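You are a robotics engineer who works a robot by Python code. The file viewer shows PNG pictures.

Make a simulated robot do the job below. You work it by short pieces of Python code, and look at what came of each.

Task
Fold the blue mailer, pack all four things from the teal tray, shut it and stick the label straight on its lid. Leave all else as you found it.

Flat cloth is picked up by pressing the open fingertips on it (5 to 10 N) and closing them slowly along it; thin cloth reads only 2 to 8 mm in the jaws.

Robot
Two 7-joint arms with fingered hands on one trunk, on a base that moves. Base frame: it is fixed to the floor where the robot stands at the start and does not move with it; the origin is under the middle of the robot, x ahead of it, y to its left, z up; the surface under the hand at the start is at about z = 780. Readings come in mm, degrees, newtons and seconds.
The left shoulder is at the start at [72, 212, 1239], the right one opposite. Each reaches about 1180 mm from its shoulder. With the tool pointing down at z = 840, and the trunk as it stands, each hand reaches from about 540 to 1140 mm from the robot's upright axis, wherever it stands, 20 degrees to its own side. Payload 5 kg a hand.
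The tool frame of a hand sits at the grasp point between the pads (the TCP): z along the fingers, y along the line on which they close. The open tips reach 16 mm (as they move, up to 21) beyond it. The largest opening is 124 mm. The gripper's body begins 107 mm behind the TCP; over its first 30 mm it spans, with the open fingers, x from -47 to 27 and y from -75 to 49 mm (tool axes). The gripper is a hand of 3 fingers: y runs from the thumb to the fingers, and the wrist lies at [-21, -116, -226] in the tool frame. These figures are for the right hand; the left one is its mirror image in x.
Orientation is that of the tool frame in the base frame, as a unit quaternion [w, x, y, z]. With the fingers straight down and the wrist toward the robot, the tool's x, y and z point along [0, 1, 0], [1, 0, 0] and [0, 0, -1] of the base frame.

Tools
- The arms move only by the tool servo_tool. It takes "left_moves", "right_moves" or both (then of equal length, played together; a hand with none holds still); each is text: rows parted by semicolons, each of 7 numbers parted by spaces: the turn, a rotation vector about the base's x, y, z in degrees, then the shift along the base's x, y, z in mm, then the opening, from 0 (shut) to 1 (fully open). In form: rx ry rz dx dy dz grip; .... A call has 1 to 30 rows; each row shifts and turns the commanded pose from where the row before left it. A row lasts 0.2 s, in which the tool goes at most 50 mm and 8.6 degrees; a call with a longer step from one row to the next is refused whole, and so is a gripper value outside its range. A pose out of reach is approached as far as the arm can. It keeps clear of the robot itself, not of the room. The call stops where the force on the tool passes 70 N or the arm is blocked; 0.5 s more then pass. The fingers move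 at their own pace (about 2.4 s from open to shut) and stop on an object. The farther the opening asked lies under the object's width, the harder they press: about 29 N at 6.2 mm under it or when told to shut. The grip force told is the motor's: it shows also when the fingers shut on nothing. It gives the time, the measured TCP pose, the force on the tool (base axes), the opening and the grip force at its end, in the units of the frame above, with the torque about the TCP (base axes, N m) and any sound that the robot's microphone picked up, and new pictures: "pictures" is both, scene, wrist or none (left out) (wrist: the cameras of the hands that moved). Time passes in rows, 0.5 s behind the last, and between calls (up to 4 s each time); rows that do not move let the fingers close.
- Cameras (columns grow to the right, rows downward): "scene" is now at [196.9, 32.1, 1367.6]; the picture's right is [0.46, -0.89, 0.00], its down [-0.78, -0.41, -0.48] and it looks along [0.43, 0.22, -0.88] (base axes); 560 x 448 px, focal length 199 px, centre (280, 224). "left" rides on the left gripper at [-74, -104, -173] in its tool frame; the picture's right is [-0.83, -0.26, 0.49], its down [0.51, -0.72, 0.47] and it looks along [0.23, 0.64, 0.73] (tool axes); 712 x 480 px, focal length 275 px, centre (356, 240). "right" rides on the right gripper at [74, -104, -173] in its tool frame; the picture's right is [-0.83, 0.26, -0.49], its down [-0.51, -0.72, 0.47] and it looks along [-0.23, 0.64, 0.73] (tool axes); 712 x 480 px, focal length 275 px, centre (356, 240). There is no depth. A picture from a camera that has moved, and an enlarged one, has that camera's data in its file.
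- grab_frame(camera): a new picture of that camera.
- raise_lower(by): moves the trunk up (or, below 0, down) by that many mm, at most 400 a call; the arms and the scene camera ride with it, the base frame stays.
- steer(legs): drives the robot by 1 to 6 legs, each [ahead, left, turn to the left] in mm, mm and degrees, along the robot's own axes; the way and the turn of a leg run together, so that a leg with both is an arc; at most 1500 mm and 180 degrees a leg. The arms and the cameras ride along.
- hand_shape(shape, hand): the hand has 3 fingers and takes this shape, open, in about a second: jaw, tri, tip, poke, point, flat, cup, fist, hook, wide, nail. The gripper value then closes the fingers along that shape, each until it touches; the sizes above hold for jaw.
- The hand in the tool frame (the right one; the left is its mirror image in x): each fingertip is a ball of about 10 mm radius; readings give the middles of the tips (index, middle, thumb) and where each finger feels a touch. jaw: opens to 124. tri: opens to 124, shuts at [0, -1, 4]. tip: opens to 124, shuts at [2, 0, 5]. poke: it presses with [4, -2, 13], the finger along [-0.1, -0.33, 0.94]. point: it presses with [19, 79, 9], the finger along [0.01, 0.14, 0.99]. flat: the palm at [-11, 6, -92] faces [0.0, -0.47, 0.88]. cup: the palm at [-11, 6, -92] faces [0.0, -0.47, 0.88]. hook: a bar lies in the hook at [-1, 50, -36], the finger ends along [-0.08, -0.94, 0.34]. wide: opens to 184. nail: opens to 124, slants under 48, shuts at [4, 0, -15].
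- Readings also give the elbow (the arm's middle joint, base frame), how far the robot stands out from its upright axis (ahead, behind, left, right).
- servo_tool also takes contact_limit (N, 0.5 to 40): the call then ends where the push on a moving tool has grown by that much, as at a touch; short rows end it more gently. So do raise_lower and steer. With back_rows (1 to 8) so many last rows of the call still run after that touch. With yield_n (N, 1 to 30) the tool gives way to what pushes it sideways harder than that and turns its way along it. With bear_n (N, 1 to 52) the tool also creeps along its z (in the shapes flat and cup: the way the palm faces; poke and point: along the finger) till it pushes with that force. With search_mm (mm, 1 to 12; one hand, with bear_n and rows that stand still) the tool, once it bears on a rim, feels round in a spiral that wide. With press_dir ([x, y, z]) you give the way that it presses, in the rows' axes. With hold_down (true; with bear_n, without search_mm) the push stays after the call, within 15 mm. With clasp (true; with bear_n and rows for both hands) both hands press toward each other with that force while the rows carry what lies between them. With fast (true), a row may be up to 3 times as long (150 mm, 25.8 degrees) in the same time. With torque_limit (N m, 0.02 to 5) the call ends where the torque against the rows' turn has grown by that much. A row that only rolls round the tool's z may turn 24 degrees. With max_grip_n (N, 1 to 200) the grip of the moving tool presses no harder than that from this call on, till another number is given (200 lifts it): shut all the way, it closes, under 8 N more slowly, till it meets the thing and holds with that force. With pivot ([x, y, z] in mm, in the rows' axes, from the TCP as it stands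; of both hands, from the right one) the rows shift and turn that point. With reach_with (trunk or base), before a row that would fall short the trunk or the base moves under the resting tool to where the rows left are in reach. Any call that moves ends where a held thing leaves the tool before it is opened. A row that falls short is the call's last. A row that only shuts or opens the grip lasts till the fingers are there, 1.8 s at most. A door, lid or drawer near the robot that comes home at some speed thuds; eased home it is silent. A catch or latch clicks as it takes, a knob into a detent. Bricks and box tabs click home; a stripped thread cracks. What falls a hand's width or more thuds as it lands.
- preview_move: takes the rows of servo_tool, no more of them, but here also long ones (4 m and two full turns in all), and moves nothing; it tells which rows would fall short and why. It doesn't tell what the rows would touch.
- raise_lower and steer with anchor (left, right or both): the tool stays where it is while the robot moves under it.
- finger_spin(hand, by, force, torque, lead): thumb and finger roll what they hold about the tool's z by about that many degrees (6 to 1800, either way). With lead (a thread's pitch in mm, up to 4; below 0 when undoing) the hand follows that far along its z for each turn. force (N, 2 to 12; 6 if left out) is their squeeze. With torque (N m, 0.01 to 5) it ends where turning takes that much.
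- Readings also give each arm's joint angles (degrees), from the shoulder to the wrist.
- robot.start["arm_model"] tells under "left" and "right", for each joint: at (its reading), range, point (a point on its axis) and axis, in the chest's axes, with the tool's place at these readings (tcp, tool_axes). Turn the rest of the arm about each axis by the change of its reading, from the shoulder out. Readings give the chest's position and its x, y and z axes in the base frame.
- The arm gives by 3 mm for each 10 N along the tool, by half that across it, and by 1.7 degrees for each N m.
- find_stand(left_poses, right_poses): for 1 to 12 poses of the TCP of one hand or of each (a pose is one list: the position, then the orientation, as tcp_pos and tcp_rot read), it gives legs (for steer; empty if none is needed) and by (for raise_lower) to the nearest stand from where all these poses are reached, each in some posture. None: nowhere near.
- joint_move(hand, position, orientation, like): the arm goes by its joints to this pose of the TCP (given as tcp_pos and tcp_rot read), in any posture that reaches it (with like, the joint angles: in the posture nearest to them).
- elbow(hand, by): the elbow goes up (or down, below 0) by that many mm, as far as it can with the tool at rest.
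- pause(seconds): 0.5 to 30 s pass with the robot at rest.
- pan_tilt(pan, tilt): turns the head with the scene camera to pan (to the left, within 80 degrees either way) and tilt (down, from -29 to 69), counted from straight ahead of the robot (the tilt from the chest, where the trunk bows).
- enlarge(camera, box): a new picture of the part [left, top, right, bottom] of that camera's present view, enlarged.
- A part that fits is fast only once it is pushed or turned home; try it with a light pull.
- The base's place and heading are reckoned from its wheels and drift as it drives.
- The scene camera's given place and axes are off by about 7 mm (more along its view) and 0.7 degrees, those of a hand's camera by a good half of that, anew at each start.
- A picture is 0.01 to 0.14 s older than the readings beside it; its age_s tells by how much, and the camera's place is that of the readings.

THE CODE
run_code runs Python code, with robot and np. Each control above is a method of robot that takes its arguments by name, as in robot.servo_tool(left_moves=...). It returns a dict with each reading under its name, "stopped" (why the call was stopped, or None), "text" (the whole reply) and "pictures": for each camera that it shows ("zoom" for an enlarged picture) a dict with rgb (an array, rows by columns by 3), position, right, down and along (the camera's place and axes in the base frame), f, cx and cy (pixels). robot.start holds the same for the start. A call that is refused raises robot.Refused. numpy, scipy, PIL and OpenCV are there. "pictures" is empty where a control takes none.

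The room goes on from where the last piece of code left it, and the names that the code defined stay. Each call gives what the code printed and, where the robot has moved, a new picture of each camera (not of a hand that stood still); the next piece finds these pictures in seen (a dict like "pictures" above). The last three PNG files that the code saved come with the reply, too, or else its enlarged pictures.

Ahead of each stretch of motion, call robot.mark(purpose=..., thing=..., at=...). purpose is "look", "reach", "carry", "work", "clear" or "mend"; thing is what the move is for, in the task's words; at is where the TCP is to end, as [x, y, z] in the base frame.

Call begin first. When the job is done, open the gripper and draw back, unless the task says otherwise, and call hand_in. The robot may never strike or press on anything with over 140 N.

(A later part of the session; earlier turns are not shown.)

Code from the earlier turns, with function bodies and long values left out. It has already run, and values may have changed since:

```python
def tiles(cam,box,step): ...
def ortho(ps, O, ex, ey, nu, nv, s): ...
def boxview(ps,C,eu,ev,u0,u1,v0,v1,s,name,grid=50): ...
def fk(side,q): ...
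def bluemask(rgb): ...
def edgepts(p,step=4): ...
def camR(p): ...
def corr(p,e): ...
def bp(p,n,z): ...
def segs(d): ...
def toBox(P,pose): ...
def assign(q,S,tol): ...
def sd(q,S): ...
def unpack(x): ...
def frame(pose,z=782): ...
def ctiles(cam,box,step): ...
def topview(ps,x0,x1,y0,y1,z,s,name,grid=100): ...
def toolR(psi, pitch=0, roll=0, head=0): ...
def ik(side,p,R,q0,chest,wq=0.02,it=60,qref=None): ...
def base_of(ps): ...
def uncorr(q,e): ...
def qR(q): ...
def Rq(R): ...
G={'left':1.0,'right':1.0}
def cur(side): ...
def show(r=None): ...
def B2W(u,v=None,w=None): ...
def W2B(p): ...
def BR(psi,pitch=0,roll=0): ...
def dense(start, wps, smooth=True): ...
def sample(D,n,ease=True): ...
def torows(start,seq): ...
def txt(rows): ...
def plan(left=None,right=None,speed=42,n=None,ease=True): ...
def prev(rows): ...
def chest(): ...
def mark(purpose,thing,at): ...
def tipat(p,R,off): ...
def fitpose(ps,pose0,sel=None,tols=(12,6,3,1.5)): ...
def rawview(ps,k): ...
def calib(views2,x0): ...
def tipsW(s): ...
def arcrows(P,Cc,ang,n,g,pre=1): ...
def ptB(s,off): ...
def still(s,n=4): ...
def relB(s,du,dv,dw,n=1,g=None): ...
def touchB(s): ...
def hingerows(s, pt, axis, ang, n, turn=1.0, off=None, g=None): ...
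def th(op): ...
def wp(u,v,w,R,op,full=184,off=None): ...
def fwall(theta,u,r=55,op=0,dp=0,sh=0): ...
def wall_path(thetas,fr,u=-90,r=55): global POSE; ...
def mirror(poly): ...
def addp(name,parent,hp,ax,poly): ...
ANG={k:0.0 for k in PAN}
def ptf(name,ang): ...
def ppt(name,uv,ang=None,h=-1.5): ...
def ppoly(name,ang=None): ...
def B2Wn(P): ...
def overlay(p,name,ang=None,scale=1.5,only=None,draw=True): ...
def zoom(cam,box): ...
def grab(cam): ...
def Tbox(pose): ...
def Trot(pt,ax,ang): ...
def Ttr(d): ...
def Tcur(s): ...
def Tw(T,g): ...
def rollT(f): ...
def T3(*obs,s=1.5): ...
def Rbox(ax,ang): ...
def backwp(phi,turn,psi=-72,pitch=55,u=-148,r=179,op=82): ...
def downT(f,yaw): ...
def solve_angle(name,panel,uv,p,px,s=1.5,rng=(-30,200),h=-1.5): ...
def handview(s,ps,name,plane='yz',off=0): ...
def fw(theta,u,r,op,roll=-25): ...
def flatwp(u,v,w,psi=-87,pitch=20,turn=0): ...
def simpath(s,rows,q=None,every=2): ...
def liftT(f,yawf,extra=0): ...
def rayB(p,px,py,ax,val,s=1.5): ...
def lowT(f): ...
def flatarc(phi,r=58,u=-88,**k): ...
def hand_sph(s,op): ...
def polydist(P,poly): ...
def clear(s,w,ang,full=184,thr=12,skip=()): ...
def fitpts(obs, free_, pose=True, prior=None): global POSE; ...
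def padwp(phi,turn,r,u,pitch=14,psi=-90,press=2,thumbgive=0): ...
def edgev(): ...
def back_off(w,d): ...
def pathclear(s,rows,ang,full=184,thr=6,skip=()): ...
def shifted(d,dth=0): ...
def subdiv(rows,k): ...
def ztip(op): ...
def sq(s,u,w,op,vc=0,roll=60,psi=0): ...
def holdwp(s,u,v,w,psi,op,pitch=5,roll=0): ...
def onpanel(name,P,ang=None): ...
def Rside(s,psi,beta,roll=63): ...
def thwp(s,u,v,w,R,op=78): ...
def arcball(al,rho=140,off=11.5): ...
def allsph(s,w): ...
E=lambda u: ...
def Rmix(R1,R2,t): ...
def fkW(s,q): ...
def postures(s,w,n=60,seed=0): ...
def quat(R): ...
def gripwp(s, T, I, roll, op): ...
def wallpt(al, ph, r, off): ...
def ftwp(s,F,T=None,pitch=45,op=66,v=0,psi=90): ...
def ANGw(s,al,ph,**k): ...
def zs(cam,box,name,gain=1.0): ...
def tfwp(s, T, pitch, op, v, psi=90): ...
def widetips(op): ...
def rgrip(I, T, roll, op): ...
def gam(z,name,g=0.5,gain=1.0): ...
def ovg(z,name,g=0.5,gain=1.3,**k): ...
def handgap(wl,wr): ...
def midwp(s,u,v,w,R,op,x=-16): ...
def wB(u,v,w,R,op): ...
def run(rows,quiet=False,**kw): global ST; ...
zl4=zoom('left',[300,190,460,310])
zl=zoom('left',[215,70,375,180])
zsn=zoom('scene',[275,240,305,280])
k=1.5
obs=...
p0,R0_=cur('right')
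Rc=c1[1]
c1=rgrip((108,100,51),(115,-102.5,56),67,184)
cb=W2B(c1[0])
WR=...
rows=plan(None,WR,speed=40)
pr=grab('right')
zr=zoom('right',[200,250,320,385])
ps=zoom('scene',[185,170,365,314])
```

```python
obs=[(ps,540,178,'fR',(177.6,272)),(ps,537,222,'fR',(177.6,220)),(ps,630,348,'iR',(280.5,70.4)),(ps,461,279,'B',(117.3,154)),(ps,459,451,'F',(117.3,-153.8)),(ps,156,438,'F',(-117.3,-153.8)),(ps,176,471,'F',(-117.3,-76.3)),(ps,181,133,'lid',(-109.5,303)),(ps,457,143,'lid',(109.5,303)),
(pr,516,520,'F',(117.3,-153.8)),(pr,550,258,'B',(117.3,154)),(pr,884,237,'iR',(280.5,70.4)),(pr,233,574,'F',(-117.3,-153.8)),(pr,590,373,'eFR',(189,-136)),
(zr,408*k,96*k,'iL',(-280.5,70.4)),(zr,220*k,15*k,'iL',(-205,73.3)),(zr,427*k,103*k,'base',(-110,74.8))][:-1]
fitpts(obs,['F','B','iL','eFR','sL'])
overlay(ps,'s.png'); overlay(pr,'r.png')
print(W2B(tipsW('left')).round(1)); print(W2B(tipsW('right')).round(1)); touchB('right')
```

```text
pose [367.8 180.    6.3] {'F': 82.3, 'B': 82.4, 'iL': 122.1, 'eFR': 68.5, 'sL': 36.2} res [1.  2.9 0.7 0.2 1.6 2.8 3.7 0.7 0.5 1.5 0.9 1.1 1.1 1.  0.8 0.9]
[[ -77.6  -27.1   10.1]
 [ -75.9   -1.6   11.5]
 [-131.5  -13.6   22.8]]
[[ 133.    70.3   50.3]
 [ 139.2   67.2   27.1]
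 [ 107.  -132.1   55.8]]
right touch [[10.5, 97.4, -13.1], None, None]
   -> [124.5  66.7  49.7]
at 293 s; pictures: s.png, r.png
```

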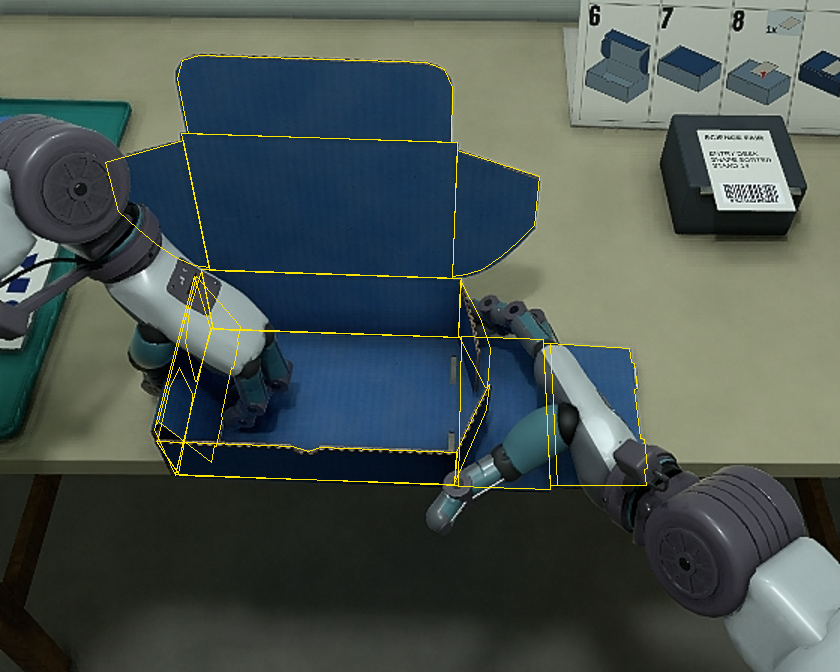

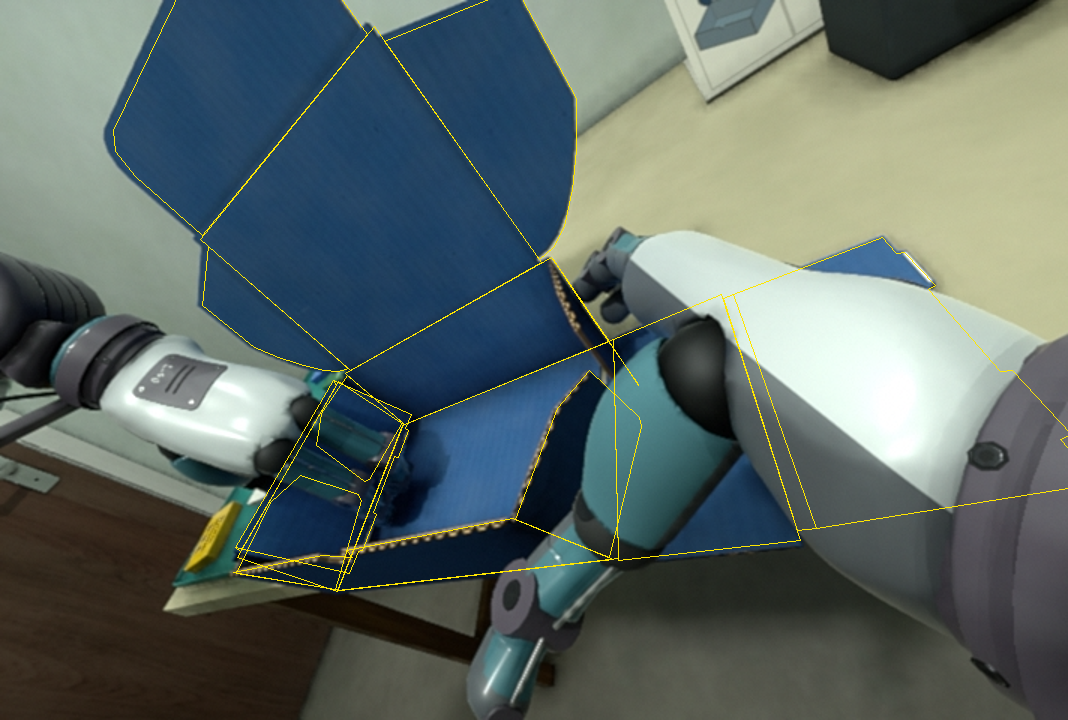

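```python
d0=rgrip((142,86,51),(132,-117,56),67,184)
d1=rgrip((134,101,51),(137,-102,56),67,184)
c1=rgrip((108,100,51),(115,-102.5,56),67,184)
c2=rgrip((98,86,48),(102,-88,53),67,154)
def seg(a,b,n,ease=False): return torows((a[0],a[1]),sample(dense(a,[b]),n,ease))
S0=(*cur('right'),1.0)
rr=np.r_[seg(S0,d0,2),seg(d0,d1,2),seg(d1,c1,3)]
pathclear('right',rr,ANG,thr=2); simpath('right',rr,every=3)
run({'right':rr})
print(W2B(tipsW('right')).round(1)); touchB('right')
ps=zoom('scene',[185,170,365,314]); overlay(ps,'s.png')
```

```text
psi,beta [-4.1 -3.6] res [ 0.   0.2 -0.  -0.  -0.2  0. ]
psi,beta [-0.4 -3.6] res [-0.   0.3 -0.   0.  -0.3  0. ]
psi,beta [ 0.7 -3.6] res [-0.   0.5 -0.   0.  -0.5  0. ]
psi,beta [-0.1 -4.3] res [ 0.  -0.2  0.  -0.   0.2 -0. ]
  row 6 [(1, 'Idip', 'B'), (1, 'Idip', 'eBR')]
0 [12, 34, -32, 109, 48, -20, 57] 0.0 elb [-74, -451, 944] wr [249, -151, 901]
3 [23, 42, -44, 104, 64, -15, 50] 0.0 elb [0, -487, 988] wr [292, -165, 902]
6 [24, 39, -44, 104, 61, -16, 51] 0.0 elb [3, -470, 976] wr [293, -143, 902]
t 294.6 stopped: None
  left [340.5 281.5 804.1] box [-103.9  -16.    21.1] F [0.4, 3.4, 10.2] T [-0.2, 0.15, -0.08] open 35.3 0.1 q [50, 47, -55, 99, 78, -74, -58] elb [-20, 574, 1082]
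  right [376.5  83.2 828. ] box [97.2 -2.  45. ] F [-1.1, -4.7, 0.3] T [0.06, 0.03, 0.46] open 184.0 0.0 q [25, 40, -45, 104, 64, -16, 49] elb [6, -474, 979]
   | left_fingertips: [[-9.3, 27.3, 5.3], [16.0, 27.9, 4.7], [0.4, -30.2, 4.0]]
   | left_touch: [[-12.8, 28.4, 16.5], -, [1.2, -20.4, 2.7]]
   | right_fingertips: [[8.4, 100.8, -19.2], [-15.7, 101.4, -17.8], [-1.9, -104.5, -20.1]]
   | right_touch: [-, -, [1.1, -85.8, -21.0]]
   | right joints allow a turn about the tool's z of: [150.0, 0.0]
[[ 108.9   99.9   53.7]
 [ 117.    99.3   30.9]
 [ 119.1 -105.4   57.8]]
right touch [None, None, [1.1, -85.8, -21.0]]
   -> [118.3 -86.5  59.7]
at 295 s; pictures: scene, right, s.png
```

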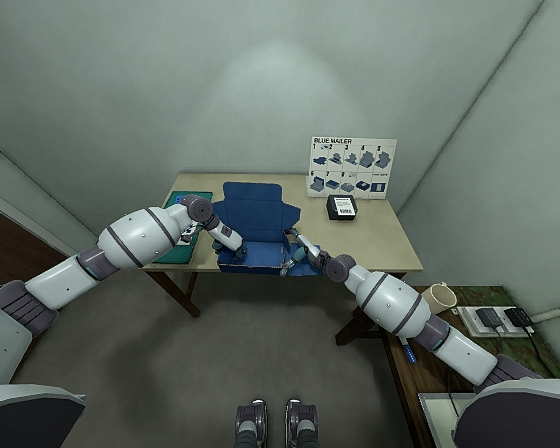

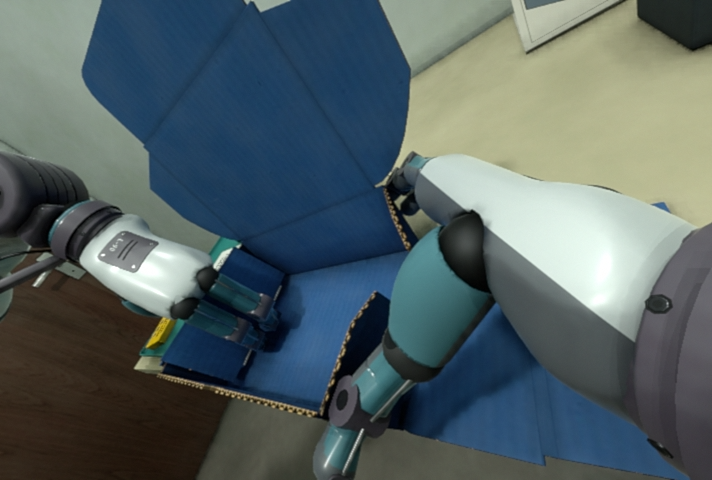

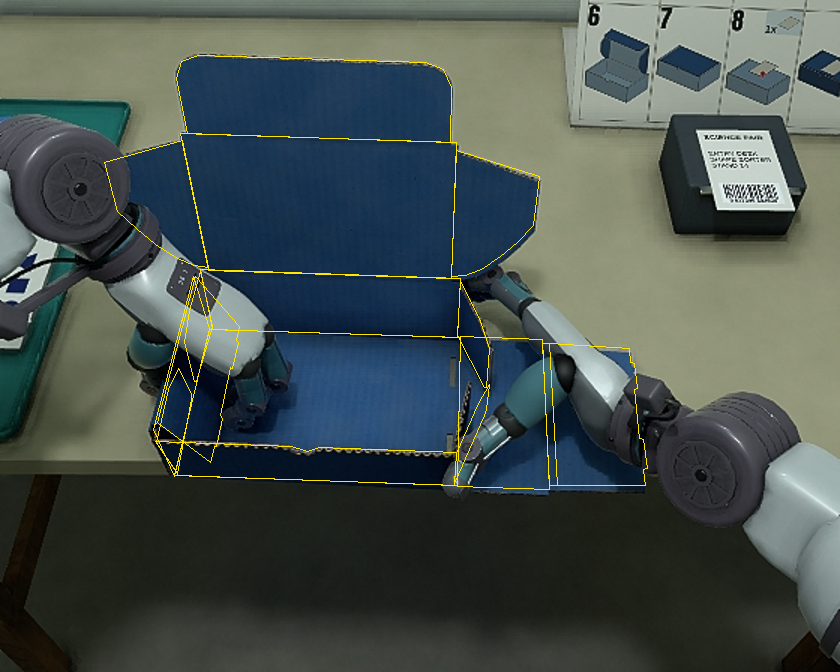

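```python
rr=seg((*cur('right'),1.0),c2,4); rr[:,6]=np.array([174,165,159,155])/184
rr=np.r_[rr,[[0,0,0,0,0,0,155/184]]]
mark('work','long walls of the blue mailer',c2[0])
run({'right':rr})
print(W2B(tipsW('right')).round(1)); touchB('right')
pr=grab('right'); overlay(pr,'r.png')
ps=zoom('scene',[185,170,365,314]); overlay(ps,'s.png')
zr=zoom('right',[200,250,320,385]); gam(zr,'r2.png',0.5,1.3)
```

```text
t 296.0 stopped: None
  left [341.5 281.8 803.4] box [-104.1  -15.    20.4] F [1.2, 6.1, 10.0] T [-0.14, 0.1, 0.01] open 34.8 0.1 q [50, 47, -55, 99, 77, -74, -58] elb [-20, 574, 1082]
  right [377.9  82.7 829. ] box [97.8 -0.7 46. ] F [-1.2, -8.9, 1.2] T [0.07, 0.09, 0.58] open 168.6 5.2 q [23, 38, -42, 104, 60, -18, 52] elb [-3, -466, 972]
   | left_fingertips: [[-8.1, 27.1, 5.2], [16.0, 27.9, 4.7], [0.4, -30.2, 4.0]]
   | left_touch: [[-13.0, 27.8, 14.5], -, [0.5, -21.3, 1.9]]
   | right_fingertips: [[7.8, 89.5, -10.5], [-16.5, 89.4, -8.6], [-0.7, -97.0, -14.4]]
   | right_touch: [[12.1, 78.6, -26.3], -, [0.9, -79.7, -19.3]]
   | right joints allow a turn about the tool's z of: [150.0, -10.0]
[[104.4  89.4  50.9]
 [112.2  87.7  27.8]
 [111.3 -97.1  57.9]]
right touch [[12.1, 78.6, -26.3], None, [0.9, -79.7, -19.3]]
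   -> [117.2  79.3  61.8]
   -> [115.2 -79.6  60.1]
at 296 s; pictures: scene, right, r.png, s.png, r2.png
```

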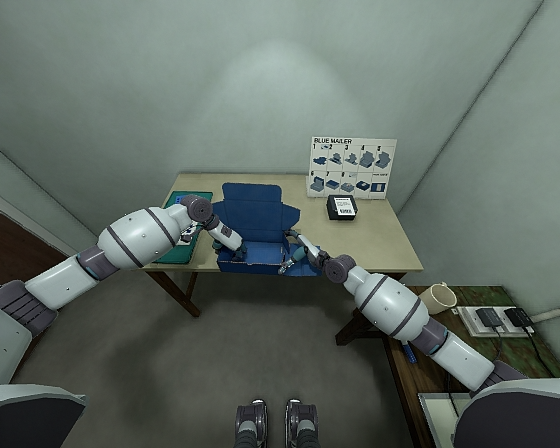

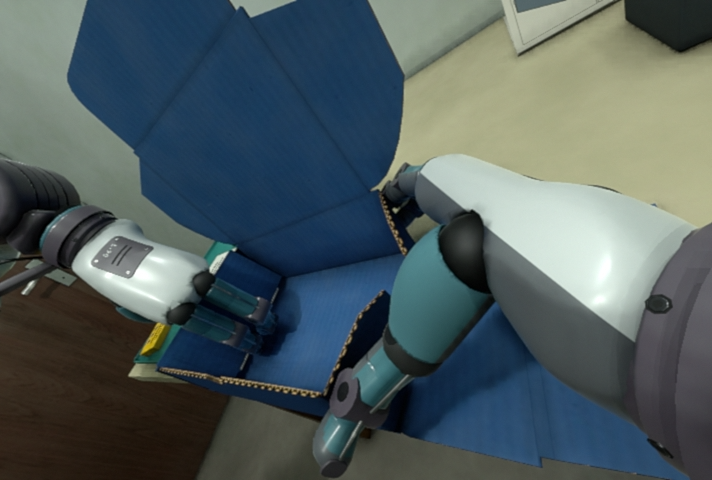

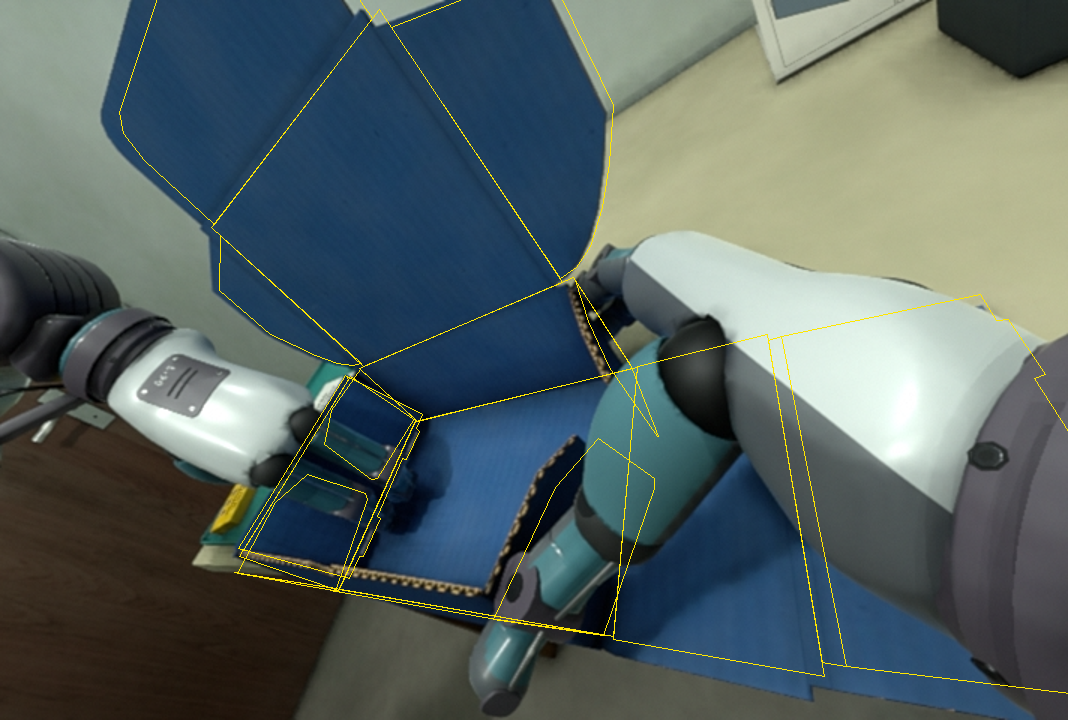

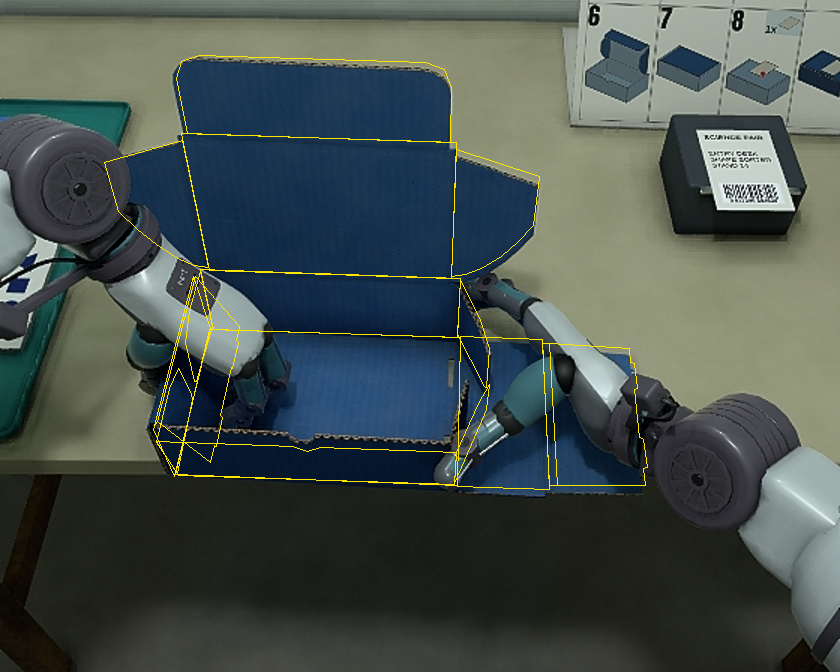

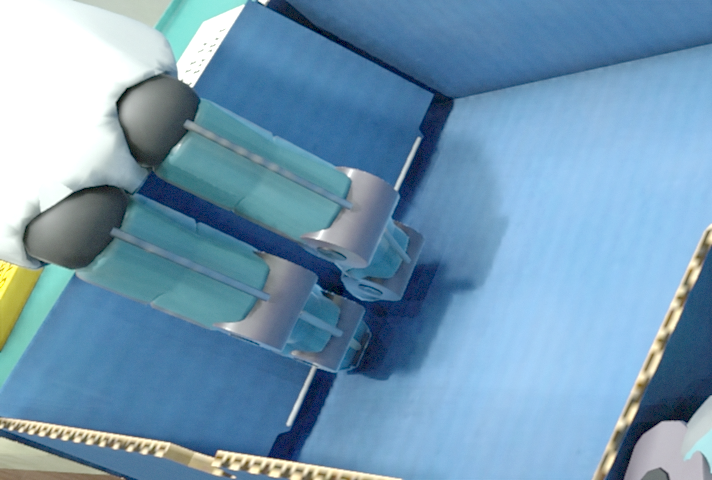

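```python
obs=[(ps,631,355,'iR',(280.5,70.4)),(ps,644,493,'iR',(280.5,-70.4)),(ps,544,496,'oR',(198.5,-77.3)),(ps,171,476,'F',(-117.3,-76.3)),(ps,451,442,'F',(117.3,-153.8)),(ps,151,426,'F',(-117.3,-153.8)),(ps,538,186,'fR',(177.6,272)),(ps,180,138,'lid',(-109.5,303)),
(pr,490,593,'F',(117.3,-153.8)),(pr,811,700,'oR',(198.5,-77.3)),(pr,572,281,'B',(117.3,154)),(pr,241,552,'F',(-117.3,-153.8))]
fitpts(obs,['F','B'])
print(W2B(tipsW('left')).round(1))
wl=tfwp('left',(131.5,35),7,42,-12)
rl=np.r_[seg((*cur('left'),G['left']),wl,3),[[0,0,0,0,0,0,wl[2]]]*3]; rl[:,6]=wl[2]
rr=np.array([[0,0,0,0,0,0,g/184] for g in (173,173,164,158,154,154)],float)
run({'left':rl,'right':rr})
print(W2B(tipsW('left')).round(1)); print(W2B(tipsW('right')).round(1)); touchB('right')
pr=grab('right'); overlay(pr,'r.png')
ps=zoom('scene',[185,170,365,314]); overlay(ps,'s.png')
```

```text
pose [365.1 182.5   5.1] {'F': 91.5, 'B': 83.6} res [2.3 2.1 0.8 2.4 0.6 2.6 0.6 1.  1.7 0.9 2.6 2.3]
[[ -76.   -24.4    9.9]
 [ -73.6   -0.4   10.2]
 [-131.3  -12.3   22.5]]
t 298.1 stopped: None
  left [342.7 287.3 821.6] box [-106.3  -13.    38.6] F [1.6, 3.4, -0.9] T [-0.02, -0.02, 0.02] open 41.0 1.0 q [44, 49, -46, 96, 96, -67, -70] elb [-61, 583, 1078]
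  right [377.5  84.6 827.8] box [98.7  3.6 44.8] F [-0.6, -3.1, 1.1] T [0.01, 0.05, 0.27] open 167.9 4.6 q [22, 38, -41, 104, 59, -18, 52] elb [-7, -460, 971]
   | left_mean force: [0.25, 5.24, -1.14]
   | left_fingertips: [[-7.7, 33.8, 4.5], [16.8, 29.1, 5.1], [1.2, -32.0, 4.4]]
   | left_touch: [-, [16.0, 20.5, 7.7], [1.4, -23.0, 6.2]]
   | right_mean force: [-0.26, -5.74, 1.65]
   | right_fingertips: [[9.1, 88.6, -8.9], [-16.5, 89.4, -8.6], [-1.5, -96.1, -14.0]]
   | right_touch: [[10.1, 78.7, -21.6], -, [2.1, -77.2, -17.6]]
   | left joints allow a turn about the tool's z of: [130.0, -160.0]
   | right joints allow a turn about the tool's z of: [150.0, -10.0]
[[ -72.2  -20.6   38.3]
 [ -76.8    3.9   37.1]
 [-137.6  -11.8   30.3]]
[[101.9  92.9  50.6]
 [111.7  92.2  26.9]
 [113.6 -91.8  55.5]]
right touch [[10.1, 78.7, -21.6], None, [2.1, -77.2, -17.6]]
   -> [113.3  83.6  57.2]
   -> [115.2 -72.6  58.9]
at 298 s; pictures: scene, left, r.png, s.png
```

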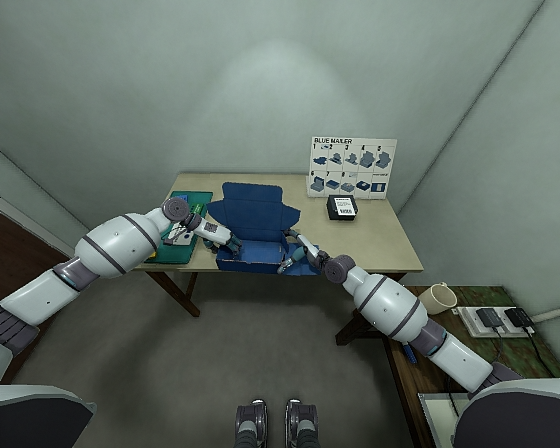

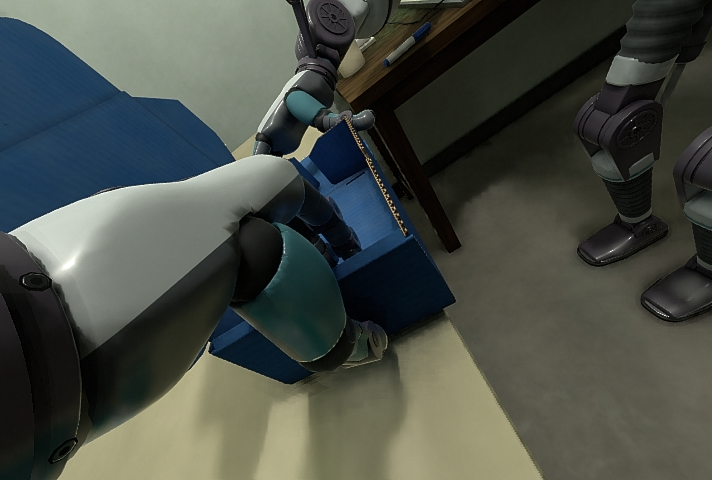

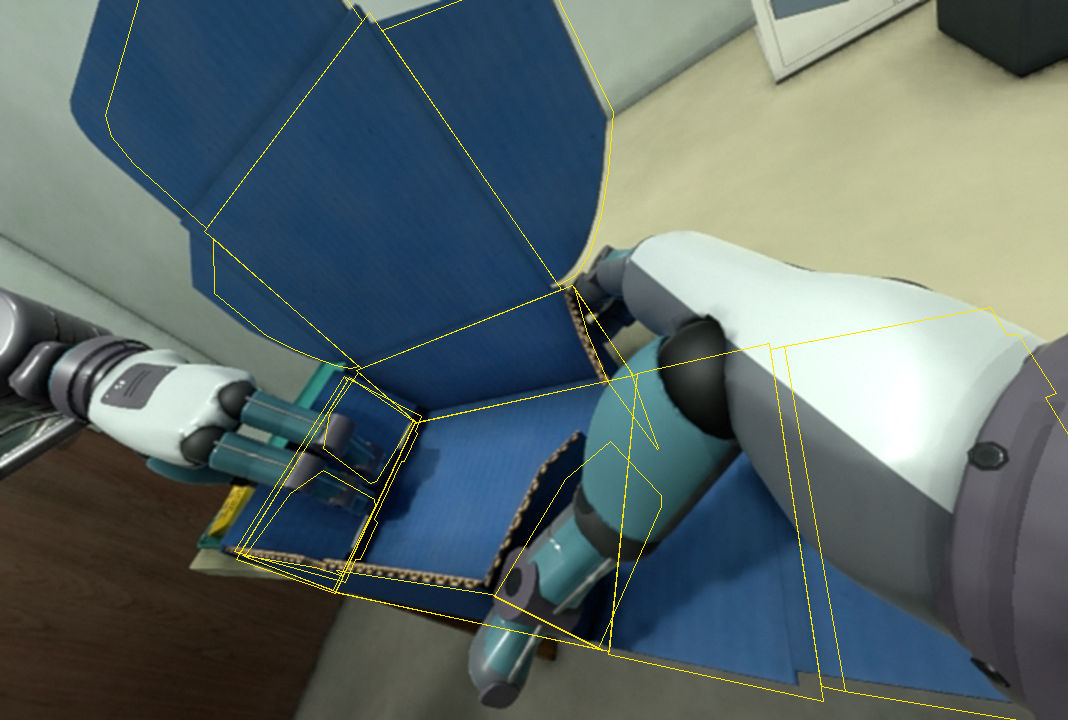

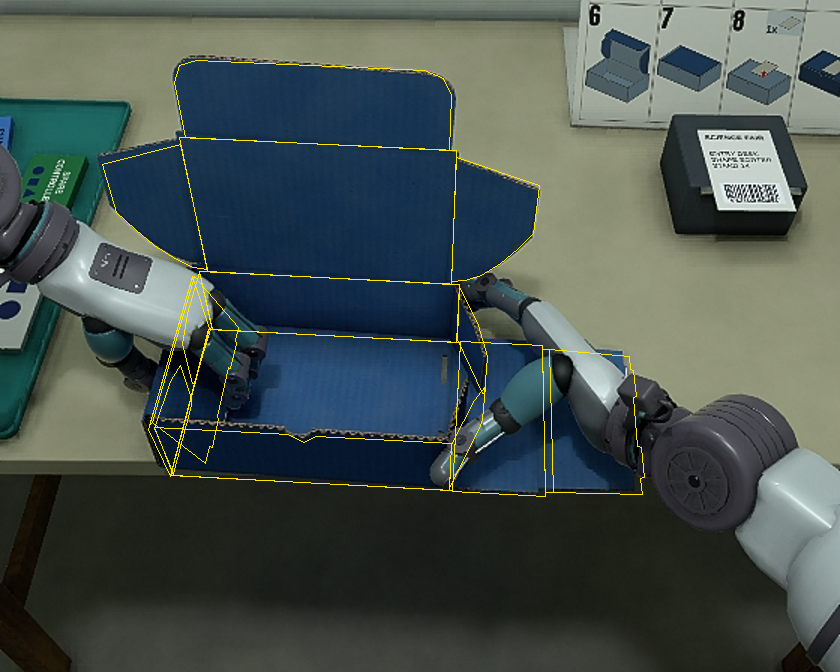

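```python
rl=np.r_[relB('left',8,0,0,3),relB('left',0,0,0,3)]
rr=np.r_[relB('right',-3,0,0,3),relB('right',0,0,0,3)]; rr[:,6]=np.array([172,172,164,158,153,153])/184
run({'left':rl,'right':rr})
print(W2B(tipsW('left')).round(1)); print(W2B(tipsW('right')).round(1)); touchB('right')
pr=grab('right'); overlay(pr,'r.png')
ps=zoom('scene',[185,170,365,314]); overlay(ps,'s.png')
```

```text
t 299.6 stopped: None
  left [342.6 278.1 821.3] box [-97.2 -13.9  38.3] F [1.8, 6.9, -1.3] T [0.0, -0.04, -0.05] open 42.2 1.0 q [44, 49, -46, 96, 96, -67, -70] elb [-60, 579, 1078]
  right [377.8  86.1 828.6] box [97.2  4.  45.6] F [-1.6, -6.9, 1.0] T [0.04, 0.08, 0.53] open 167.0 5.4 q [22, 38, -42, 105, 59, -18, 52] elb [-6, -462, 972]
   | left_mean force: [1.12, 9.24, -1.74]
   | left_fingertips: [[-7.7, 33.8, 4.5], [16.8, 29.1, 5.1], [1.2, -37.1, 3.8]]
   | left_touch: [-, [15.7, 20.9, 9.1], [1.0, -27.8, 5.5]]
   | right_mean force: [-1.39, -9.46, 0.86]
   | right_fingertips: [[7.0, 90.1, -9.4], [-15.7, 89.1, -7.0], [-2.2, -97.5, -14.3]]
   | right_touch: [[12.0, 78.1, -26.6], -, [1.4, -78.6, -19.7]]
   | left joints allow a turn about the tool's z of: [140.0, -160.0]
   | right joints allow a turn about the tool's z of: [150.0, -10.0]
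[[ -63.1  -21.6   38. ]
 [ -67.7    2.9   36.8]
 [-133.5  -12.7   30. ]]
[[101.   94.8  49.2]
 [107.8  92.3  27.5]
 [113.4 -92.6  56.2]]
right touch [[12.0, 78.1, -26.6], None, [1.4, -78.6, -19.7]]
   -> [115.1  83.9  61.4]
   -> [116.5 -73.3  60.3]
at 300 s; pictures: scene, left, r.png, s.png
```

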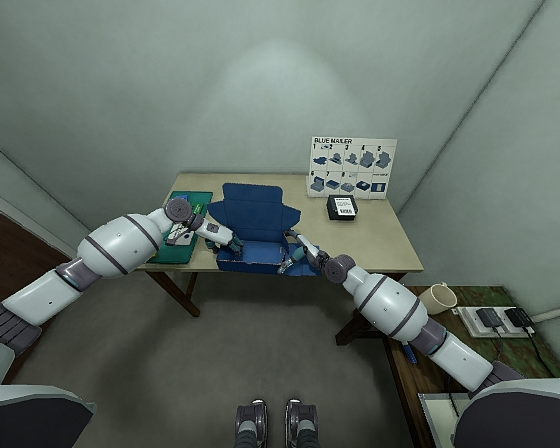

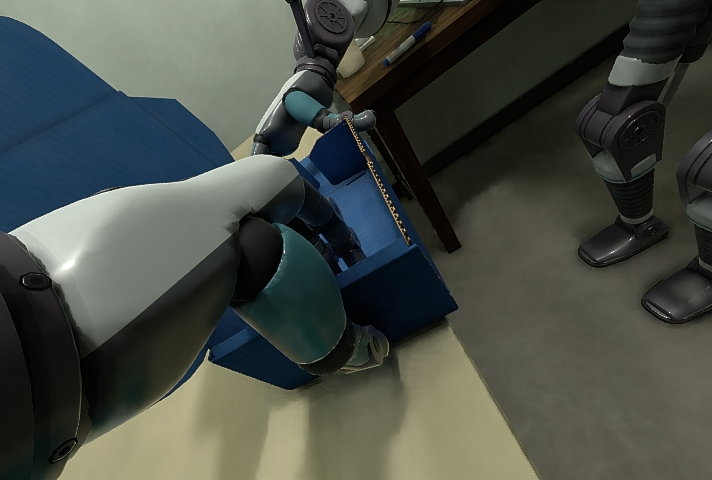

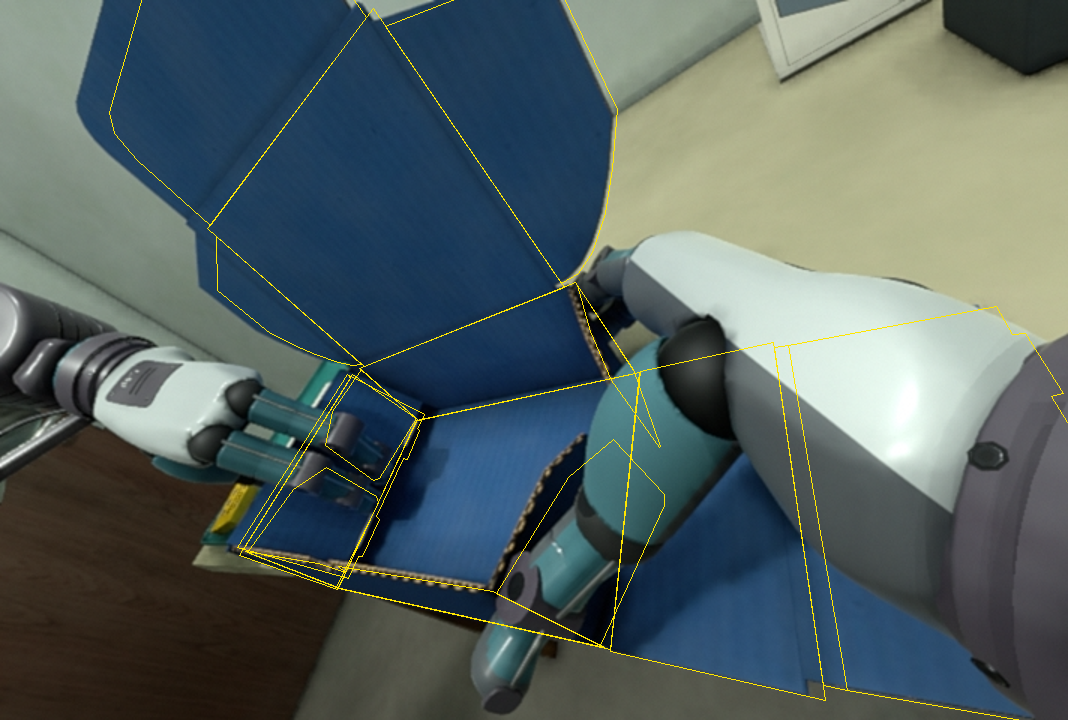

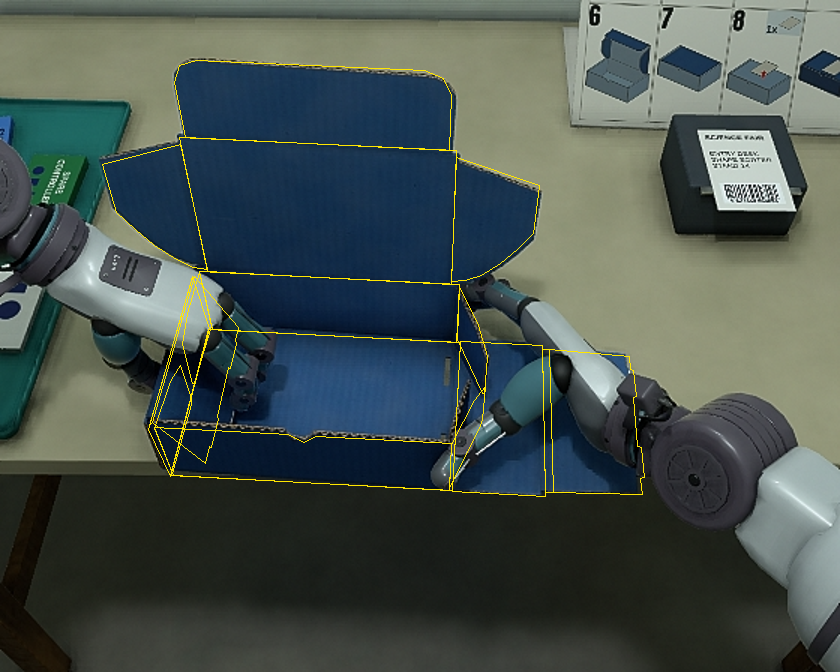

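```python
rl=np.r_[relB('left',-11,0,0,2),relB('left',0,0,0,3)]
rr=np.r_[relB('right',3,0,0,2),relB('right',2,0,0,3)]; rr[:,6]=np.array([153,153,153,153,153])/184
run({'left':rl,'right':rr})
print(W2B(tipsW('left')).round(1)); print(W2B(tipsW('right')).round(1)); touchB('right')
pr=grab('right'); overlay(pr,'r.png')
ps=zoom('scene',[185,170,365,314]); overlay(ps,'s.png')
```

```text
t 300.8 stopped: None
  left [341.1 286.3 821.2] box [-105.5  -14.7   38.2] F [0.5, 1.8, -1.3] T [-0.01, -0.03, -0.06] open 42.2 1.4 q [43, 50, -46, 96, 96, -67, -70] elb [-62, 584, 1076]
  right [378.5  86.  827.6] box [97.4  4.7 44.6] F [-1.1, -0.7, 0.4] T [-0.01, 0.04, 0.17] open 166.4 5.2 q [22, 38, -41, 105, 58, -18, 53] elb [-10, -462, 969]
   | left_fingertips: [[-7.7, 33.8, 4.5], [15.8, 28.6, 4.1], [1.8, -32.4, 4.3]]
   | left_touch: [-, [16.4, 21.0, 7.1], [0.7, -22.2, 5.0]]
   | right_fingertips: [[9.3, 89.2, -8.9], [-15.7, 89.1, -7.0], [-1.1, -94.1, -11.4]]
   | right_touch: [[10.9, 78.7, -20.1], [-16.3, 80.4, -6.3], [2.3, -76.1, -17.8]]
   | left joints allow a turn about the tool's z of: [130.0, -160.0]
   | right joints allow a turn about the tool's z of: [150.0, -10.0]
[[ -71.4  -22.3   38.1]
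 [ -76.6    1.2   37.8]
 [-137.1  -12.9   29.8]]
[[100.9  94.6  50.4]
 [109.   92.9  26.7]
 [109.3 -88.8  54.6]]
right touch [[10.9, 78.7, -20.1], [-16.3, 80.4, -6.3], [2.3, -76.1, -17.8]]
   -> [110.7  84.6  57. ]
   -> [108.7  84.2  26.5]
   -> [113.6 -70.4  59. ]
at 301 s; pictures: scene, left, r.png, s.png
```

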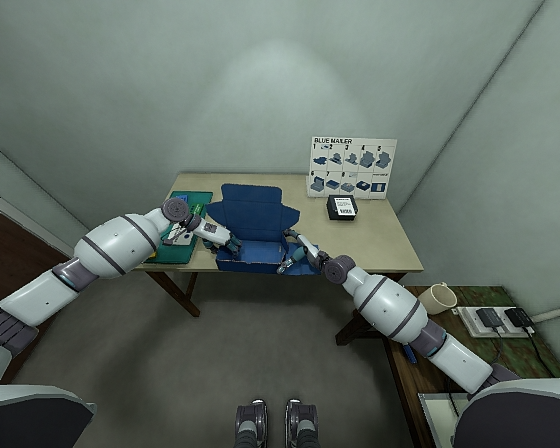

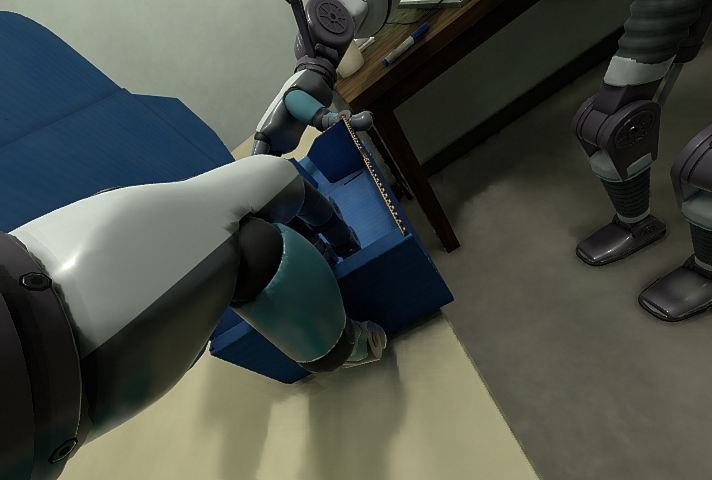

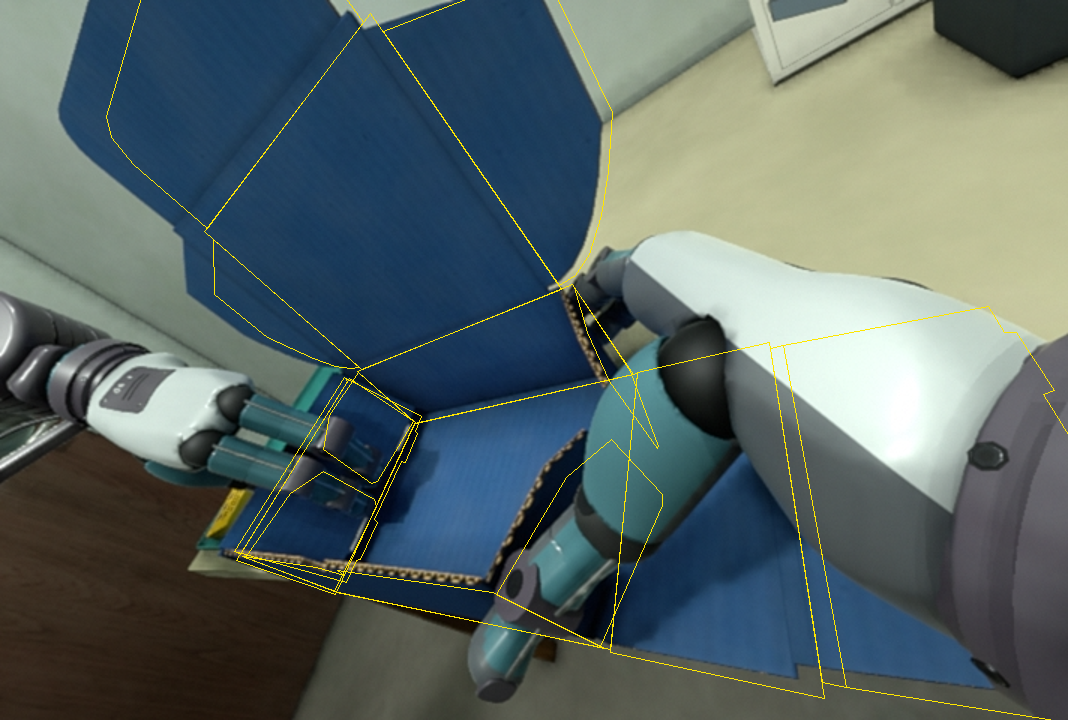

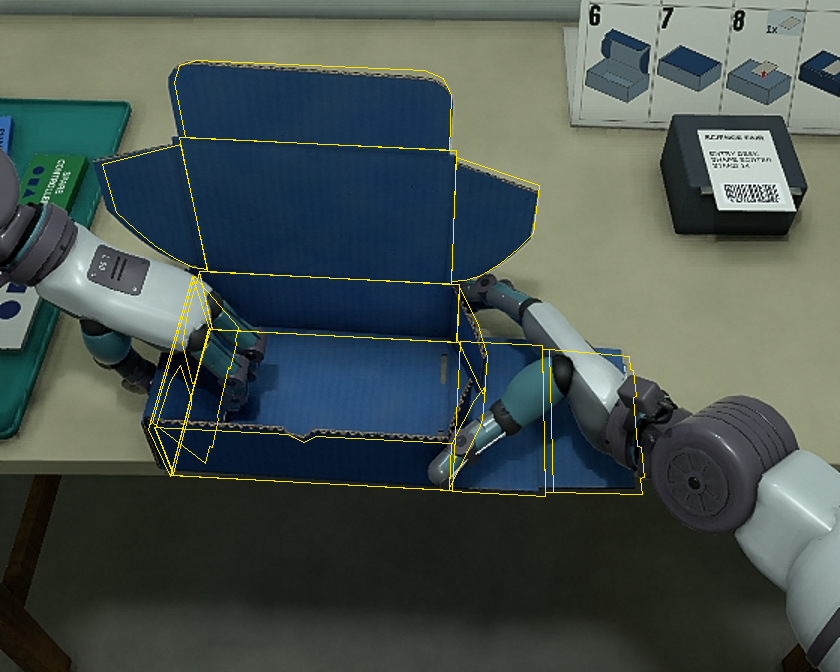

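```python
ps2=zoom('scene',[200,180,340,292]); overlay(ps2,'s.png',draw=False)
zr=zoom('right',[130,170,430,410]); ovg(zr,'r.png',0.7,1.2,draw=False)
zl=zoom('left',[190,200,470,400]); ovg(zl,'l.png',0.7,1.2,draw=False)
```

```text
at 301 s; pictures: s.png, r.png, l.png
```

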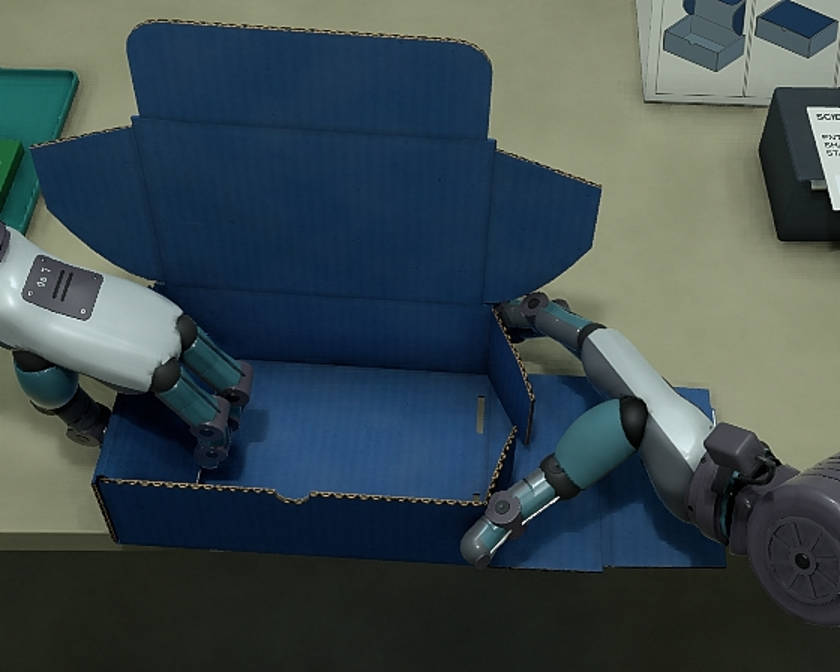

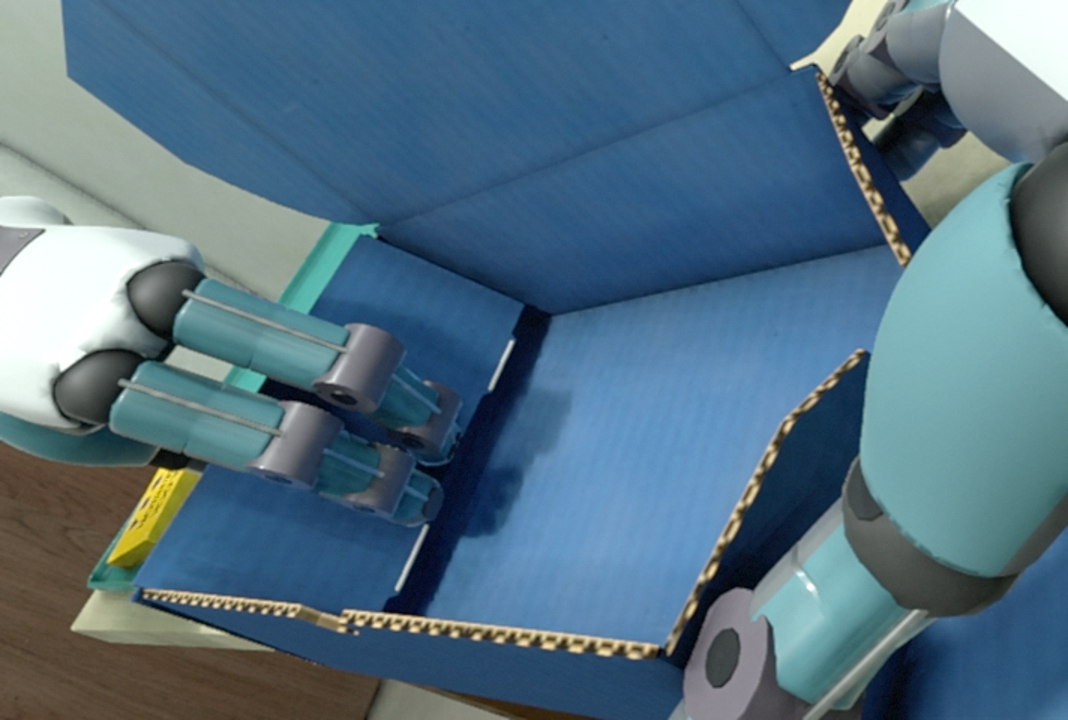

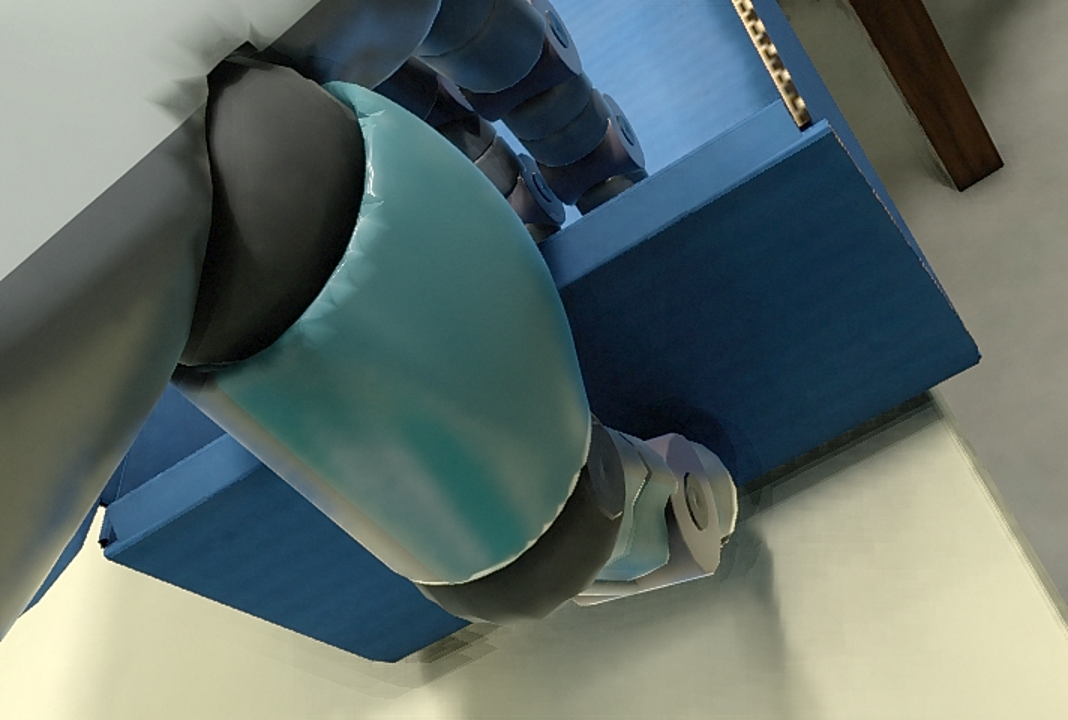

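```python
obs=[(ps2,31,146,'fL',(-177.6,272)),(ps2,601,186,'fR',(177.6,272)),(ps2,593,246,'fR',(177.6,220)),(ps2,133,116,'lid',(-109.5,303)),(ps2,496,140,'lid',(109.5,303)),(ps2,494,305,'B',(117.3,154)),(ps2,485,502,'F',(117.3,-153.8)),(ps2,100,480,'F',(-117.3,-153.8)),(ps2,116,541,'base',(-120.3,-76.3)),(ps2,602,571,'oR',(198.5,-77.3)),(ps2,726,567,'iR',(280.5,-70.4)),(ps2,709,389,'iR',(280.5,70.4)),
(zr,817,68,'B',(117.3,154)),(zr,664,654,'F',(117.3,-153.8)),(zr,140,595,'F',(-117.3,-153.8)),(zr,526,305,'iL',(-280.5,70.4)),(zr,358,235,'iL',(-205,73.3)),(zr,66,76,'fL',(-177.6,220)),
(zl,829,124,'oL',(-198.5,-77.3)),(zl,978,358,'oL',(-120.3,-77.3)),(zl,105,553,'oL',(-198.5,77.3)),(zl,390,660,'oL',(-120.3,77.3)),(zl,108,512,'iL',(-205,73.3)),(zl,781,100,'iL',(-205,-73.3))]
fitpts(obs,['F','B','oL','sL','iL'])
print(W2B(tipsW('left')).round(1)); print(W2B(tipsW('right')).round(1))
ovg(zl,'l.png',0.7,1.2)
```

```text
pose [370.4 188.    5. ] {'F': 89.4, 'B': 86.7, 'oL': 92.9, 'sL': 2.9, 'iL': 146.4} res [ 5.7  2.9  2.9  3.7  4.5  1.   2.4  2.8  5.4  1.   1.1  2.3  2.8  0.3
 17.8  7.2 13.2 85.2  5.4  4.2  7.7  3.4  3.9  7.1]
[[ -66.3  -28.3   38.1]
 [ -71.6   -4.8   37.8]
 [-132.1  -19.    29.8]]
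[[105.6  89.1  50.4]
 [113.7  87.4  26.7]
 [114.5 -94.3  54.6]]
at 301 s; pictures: l.png
```

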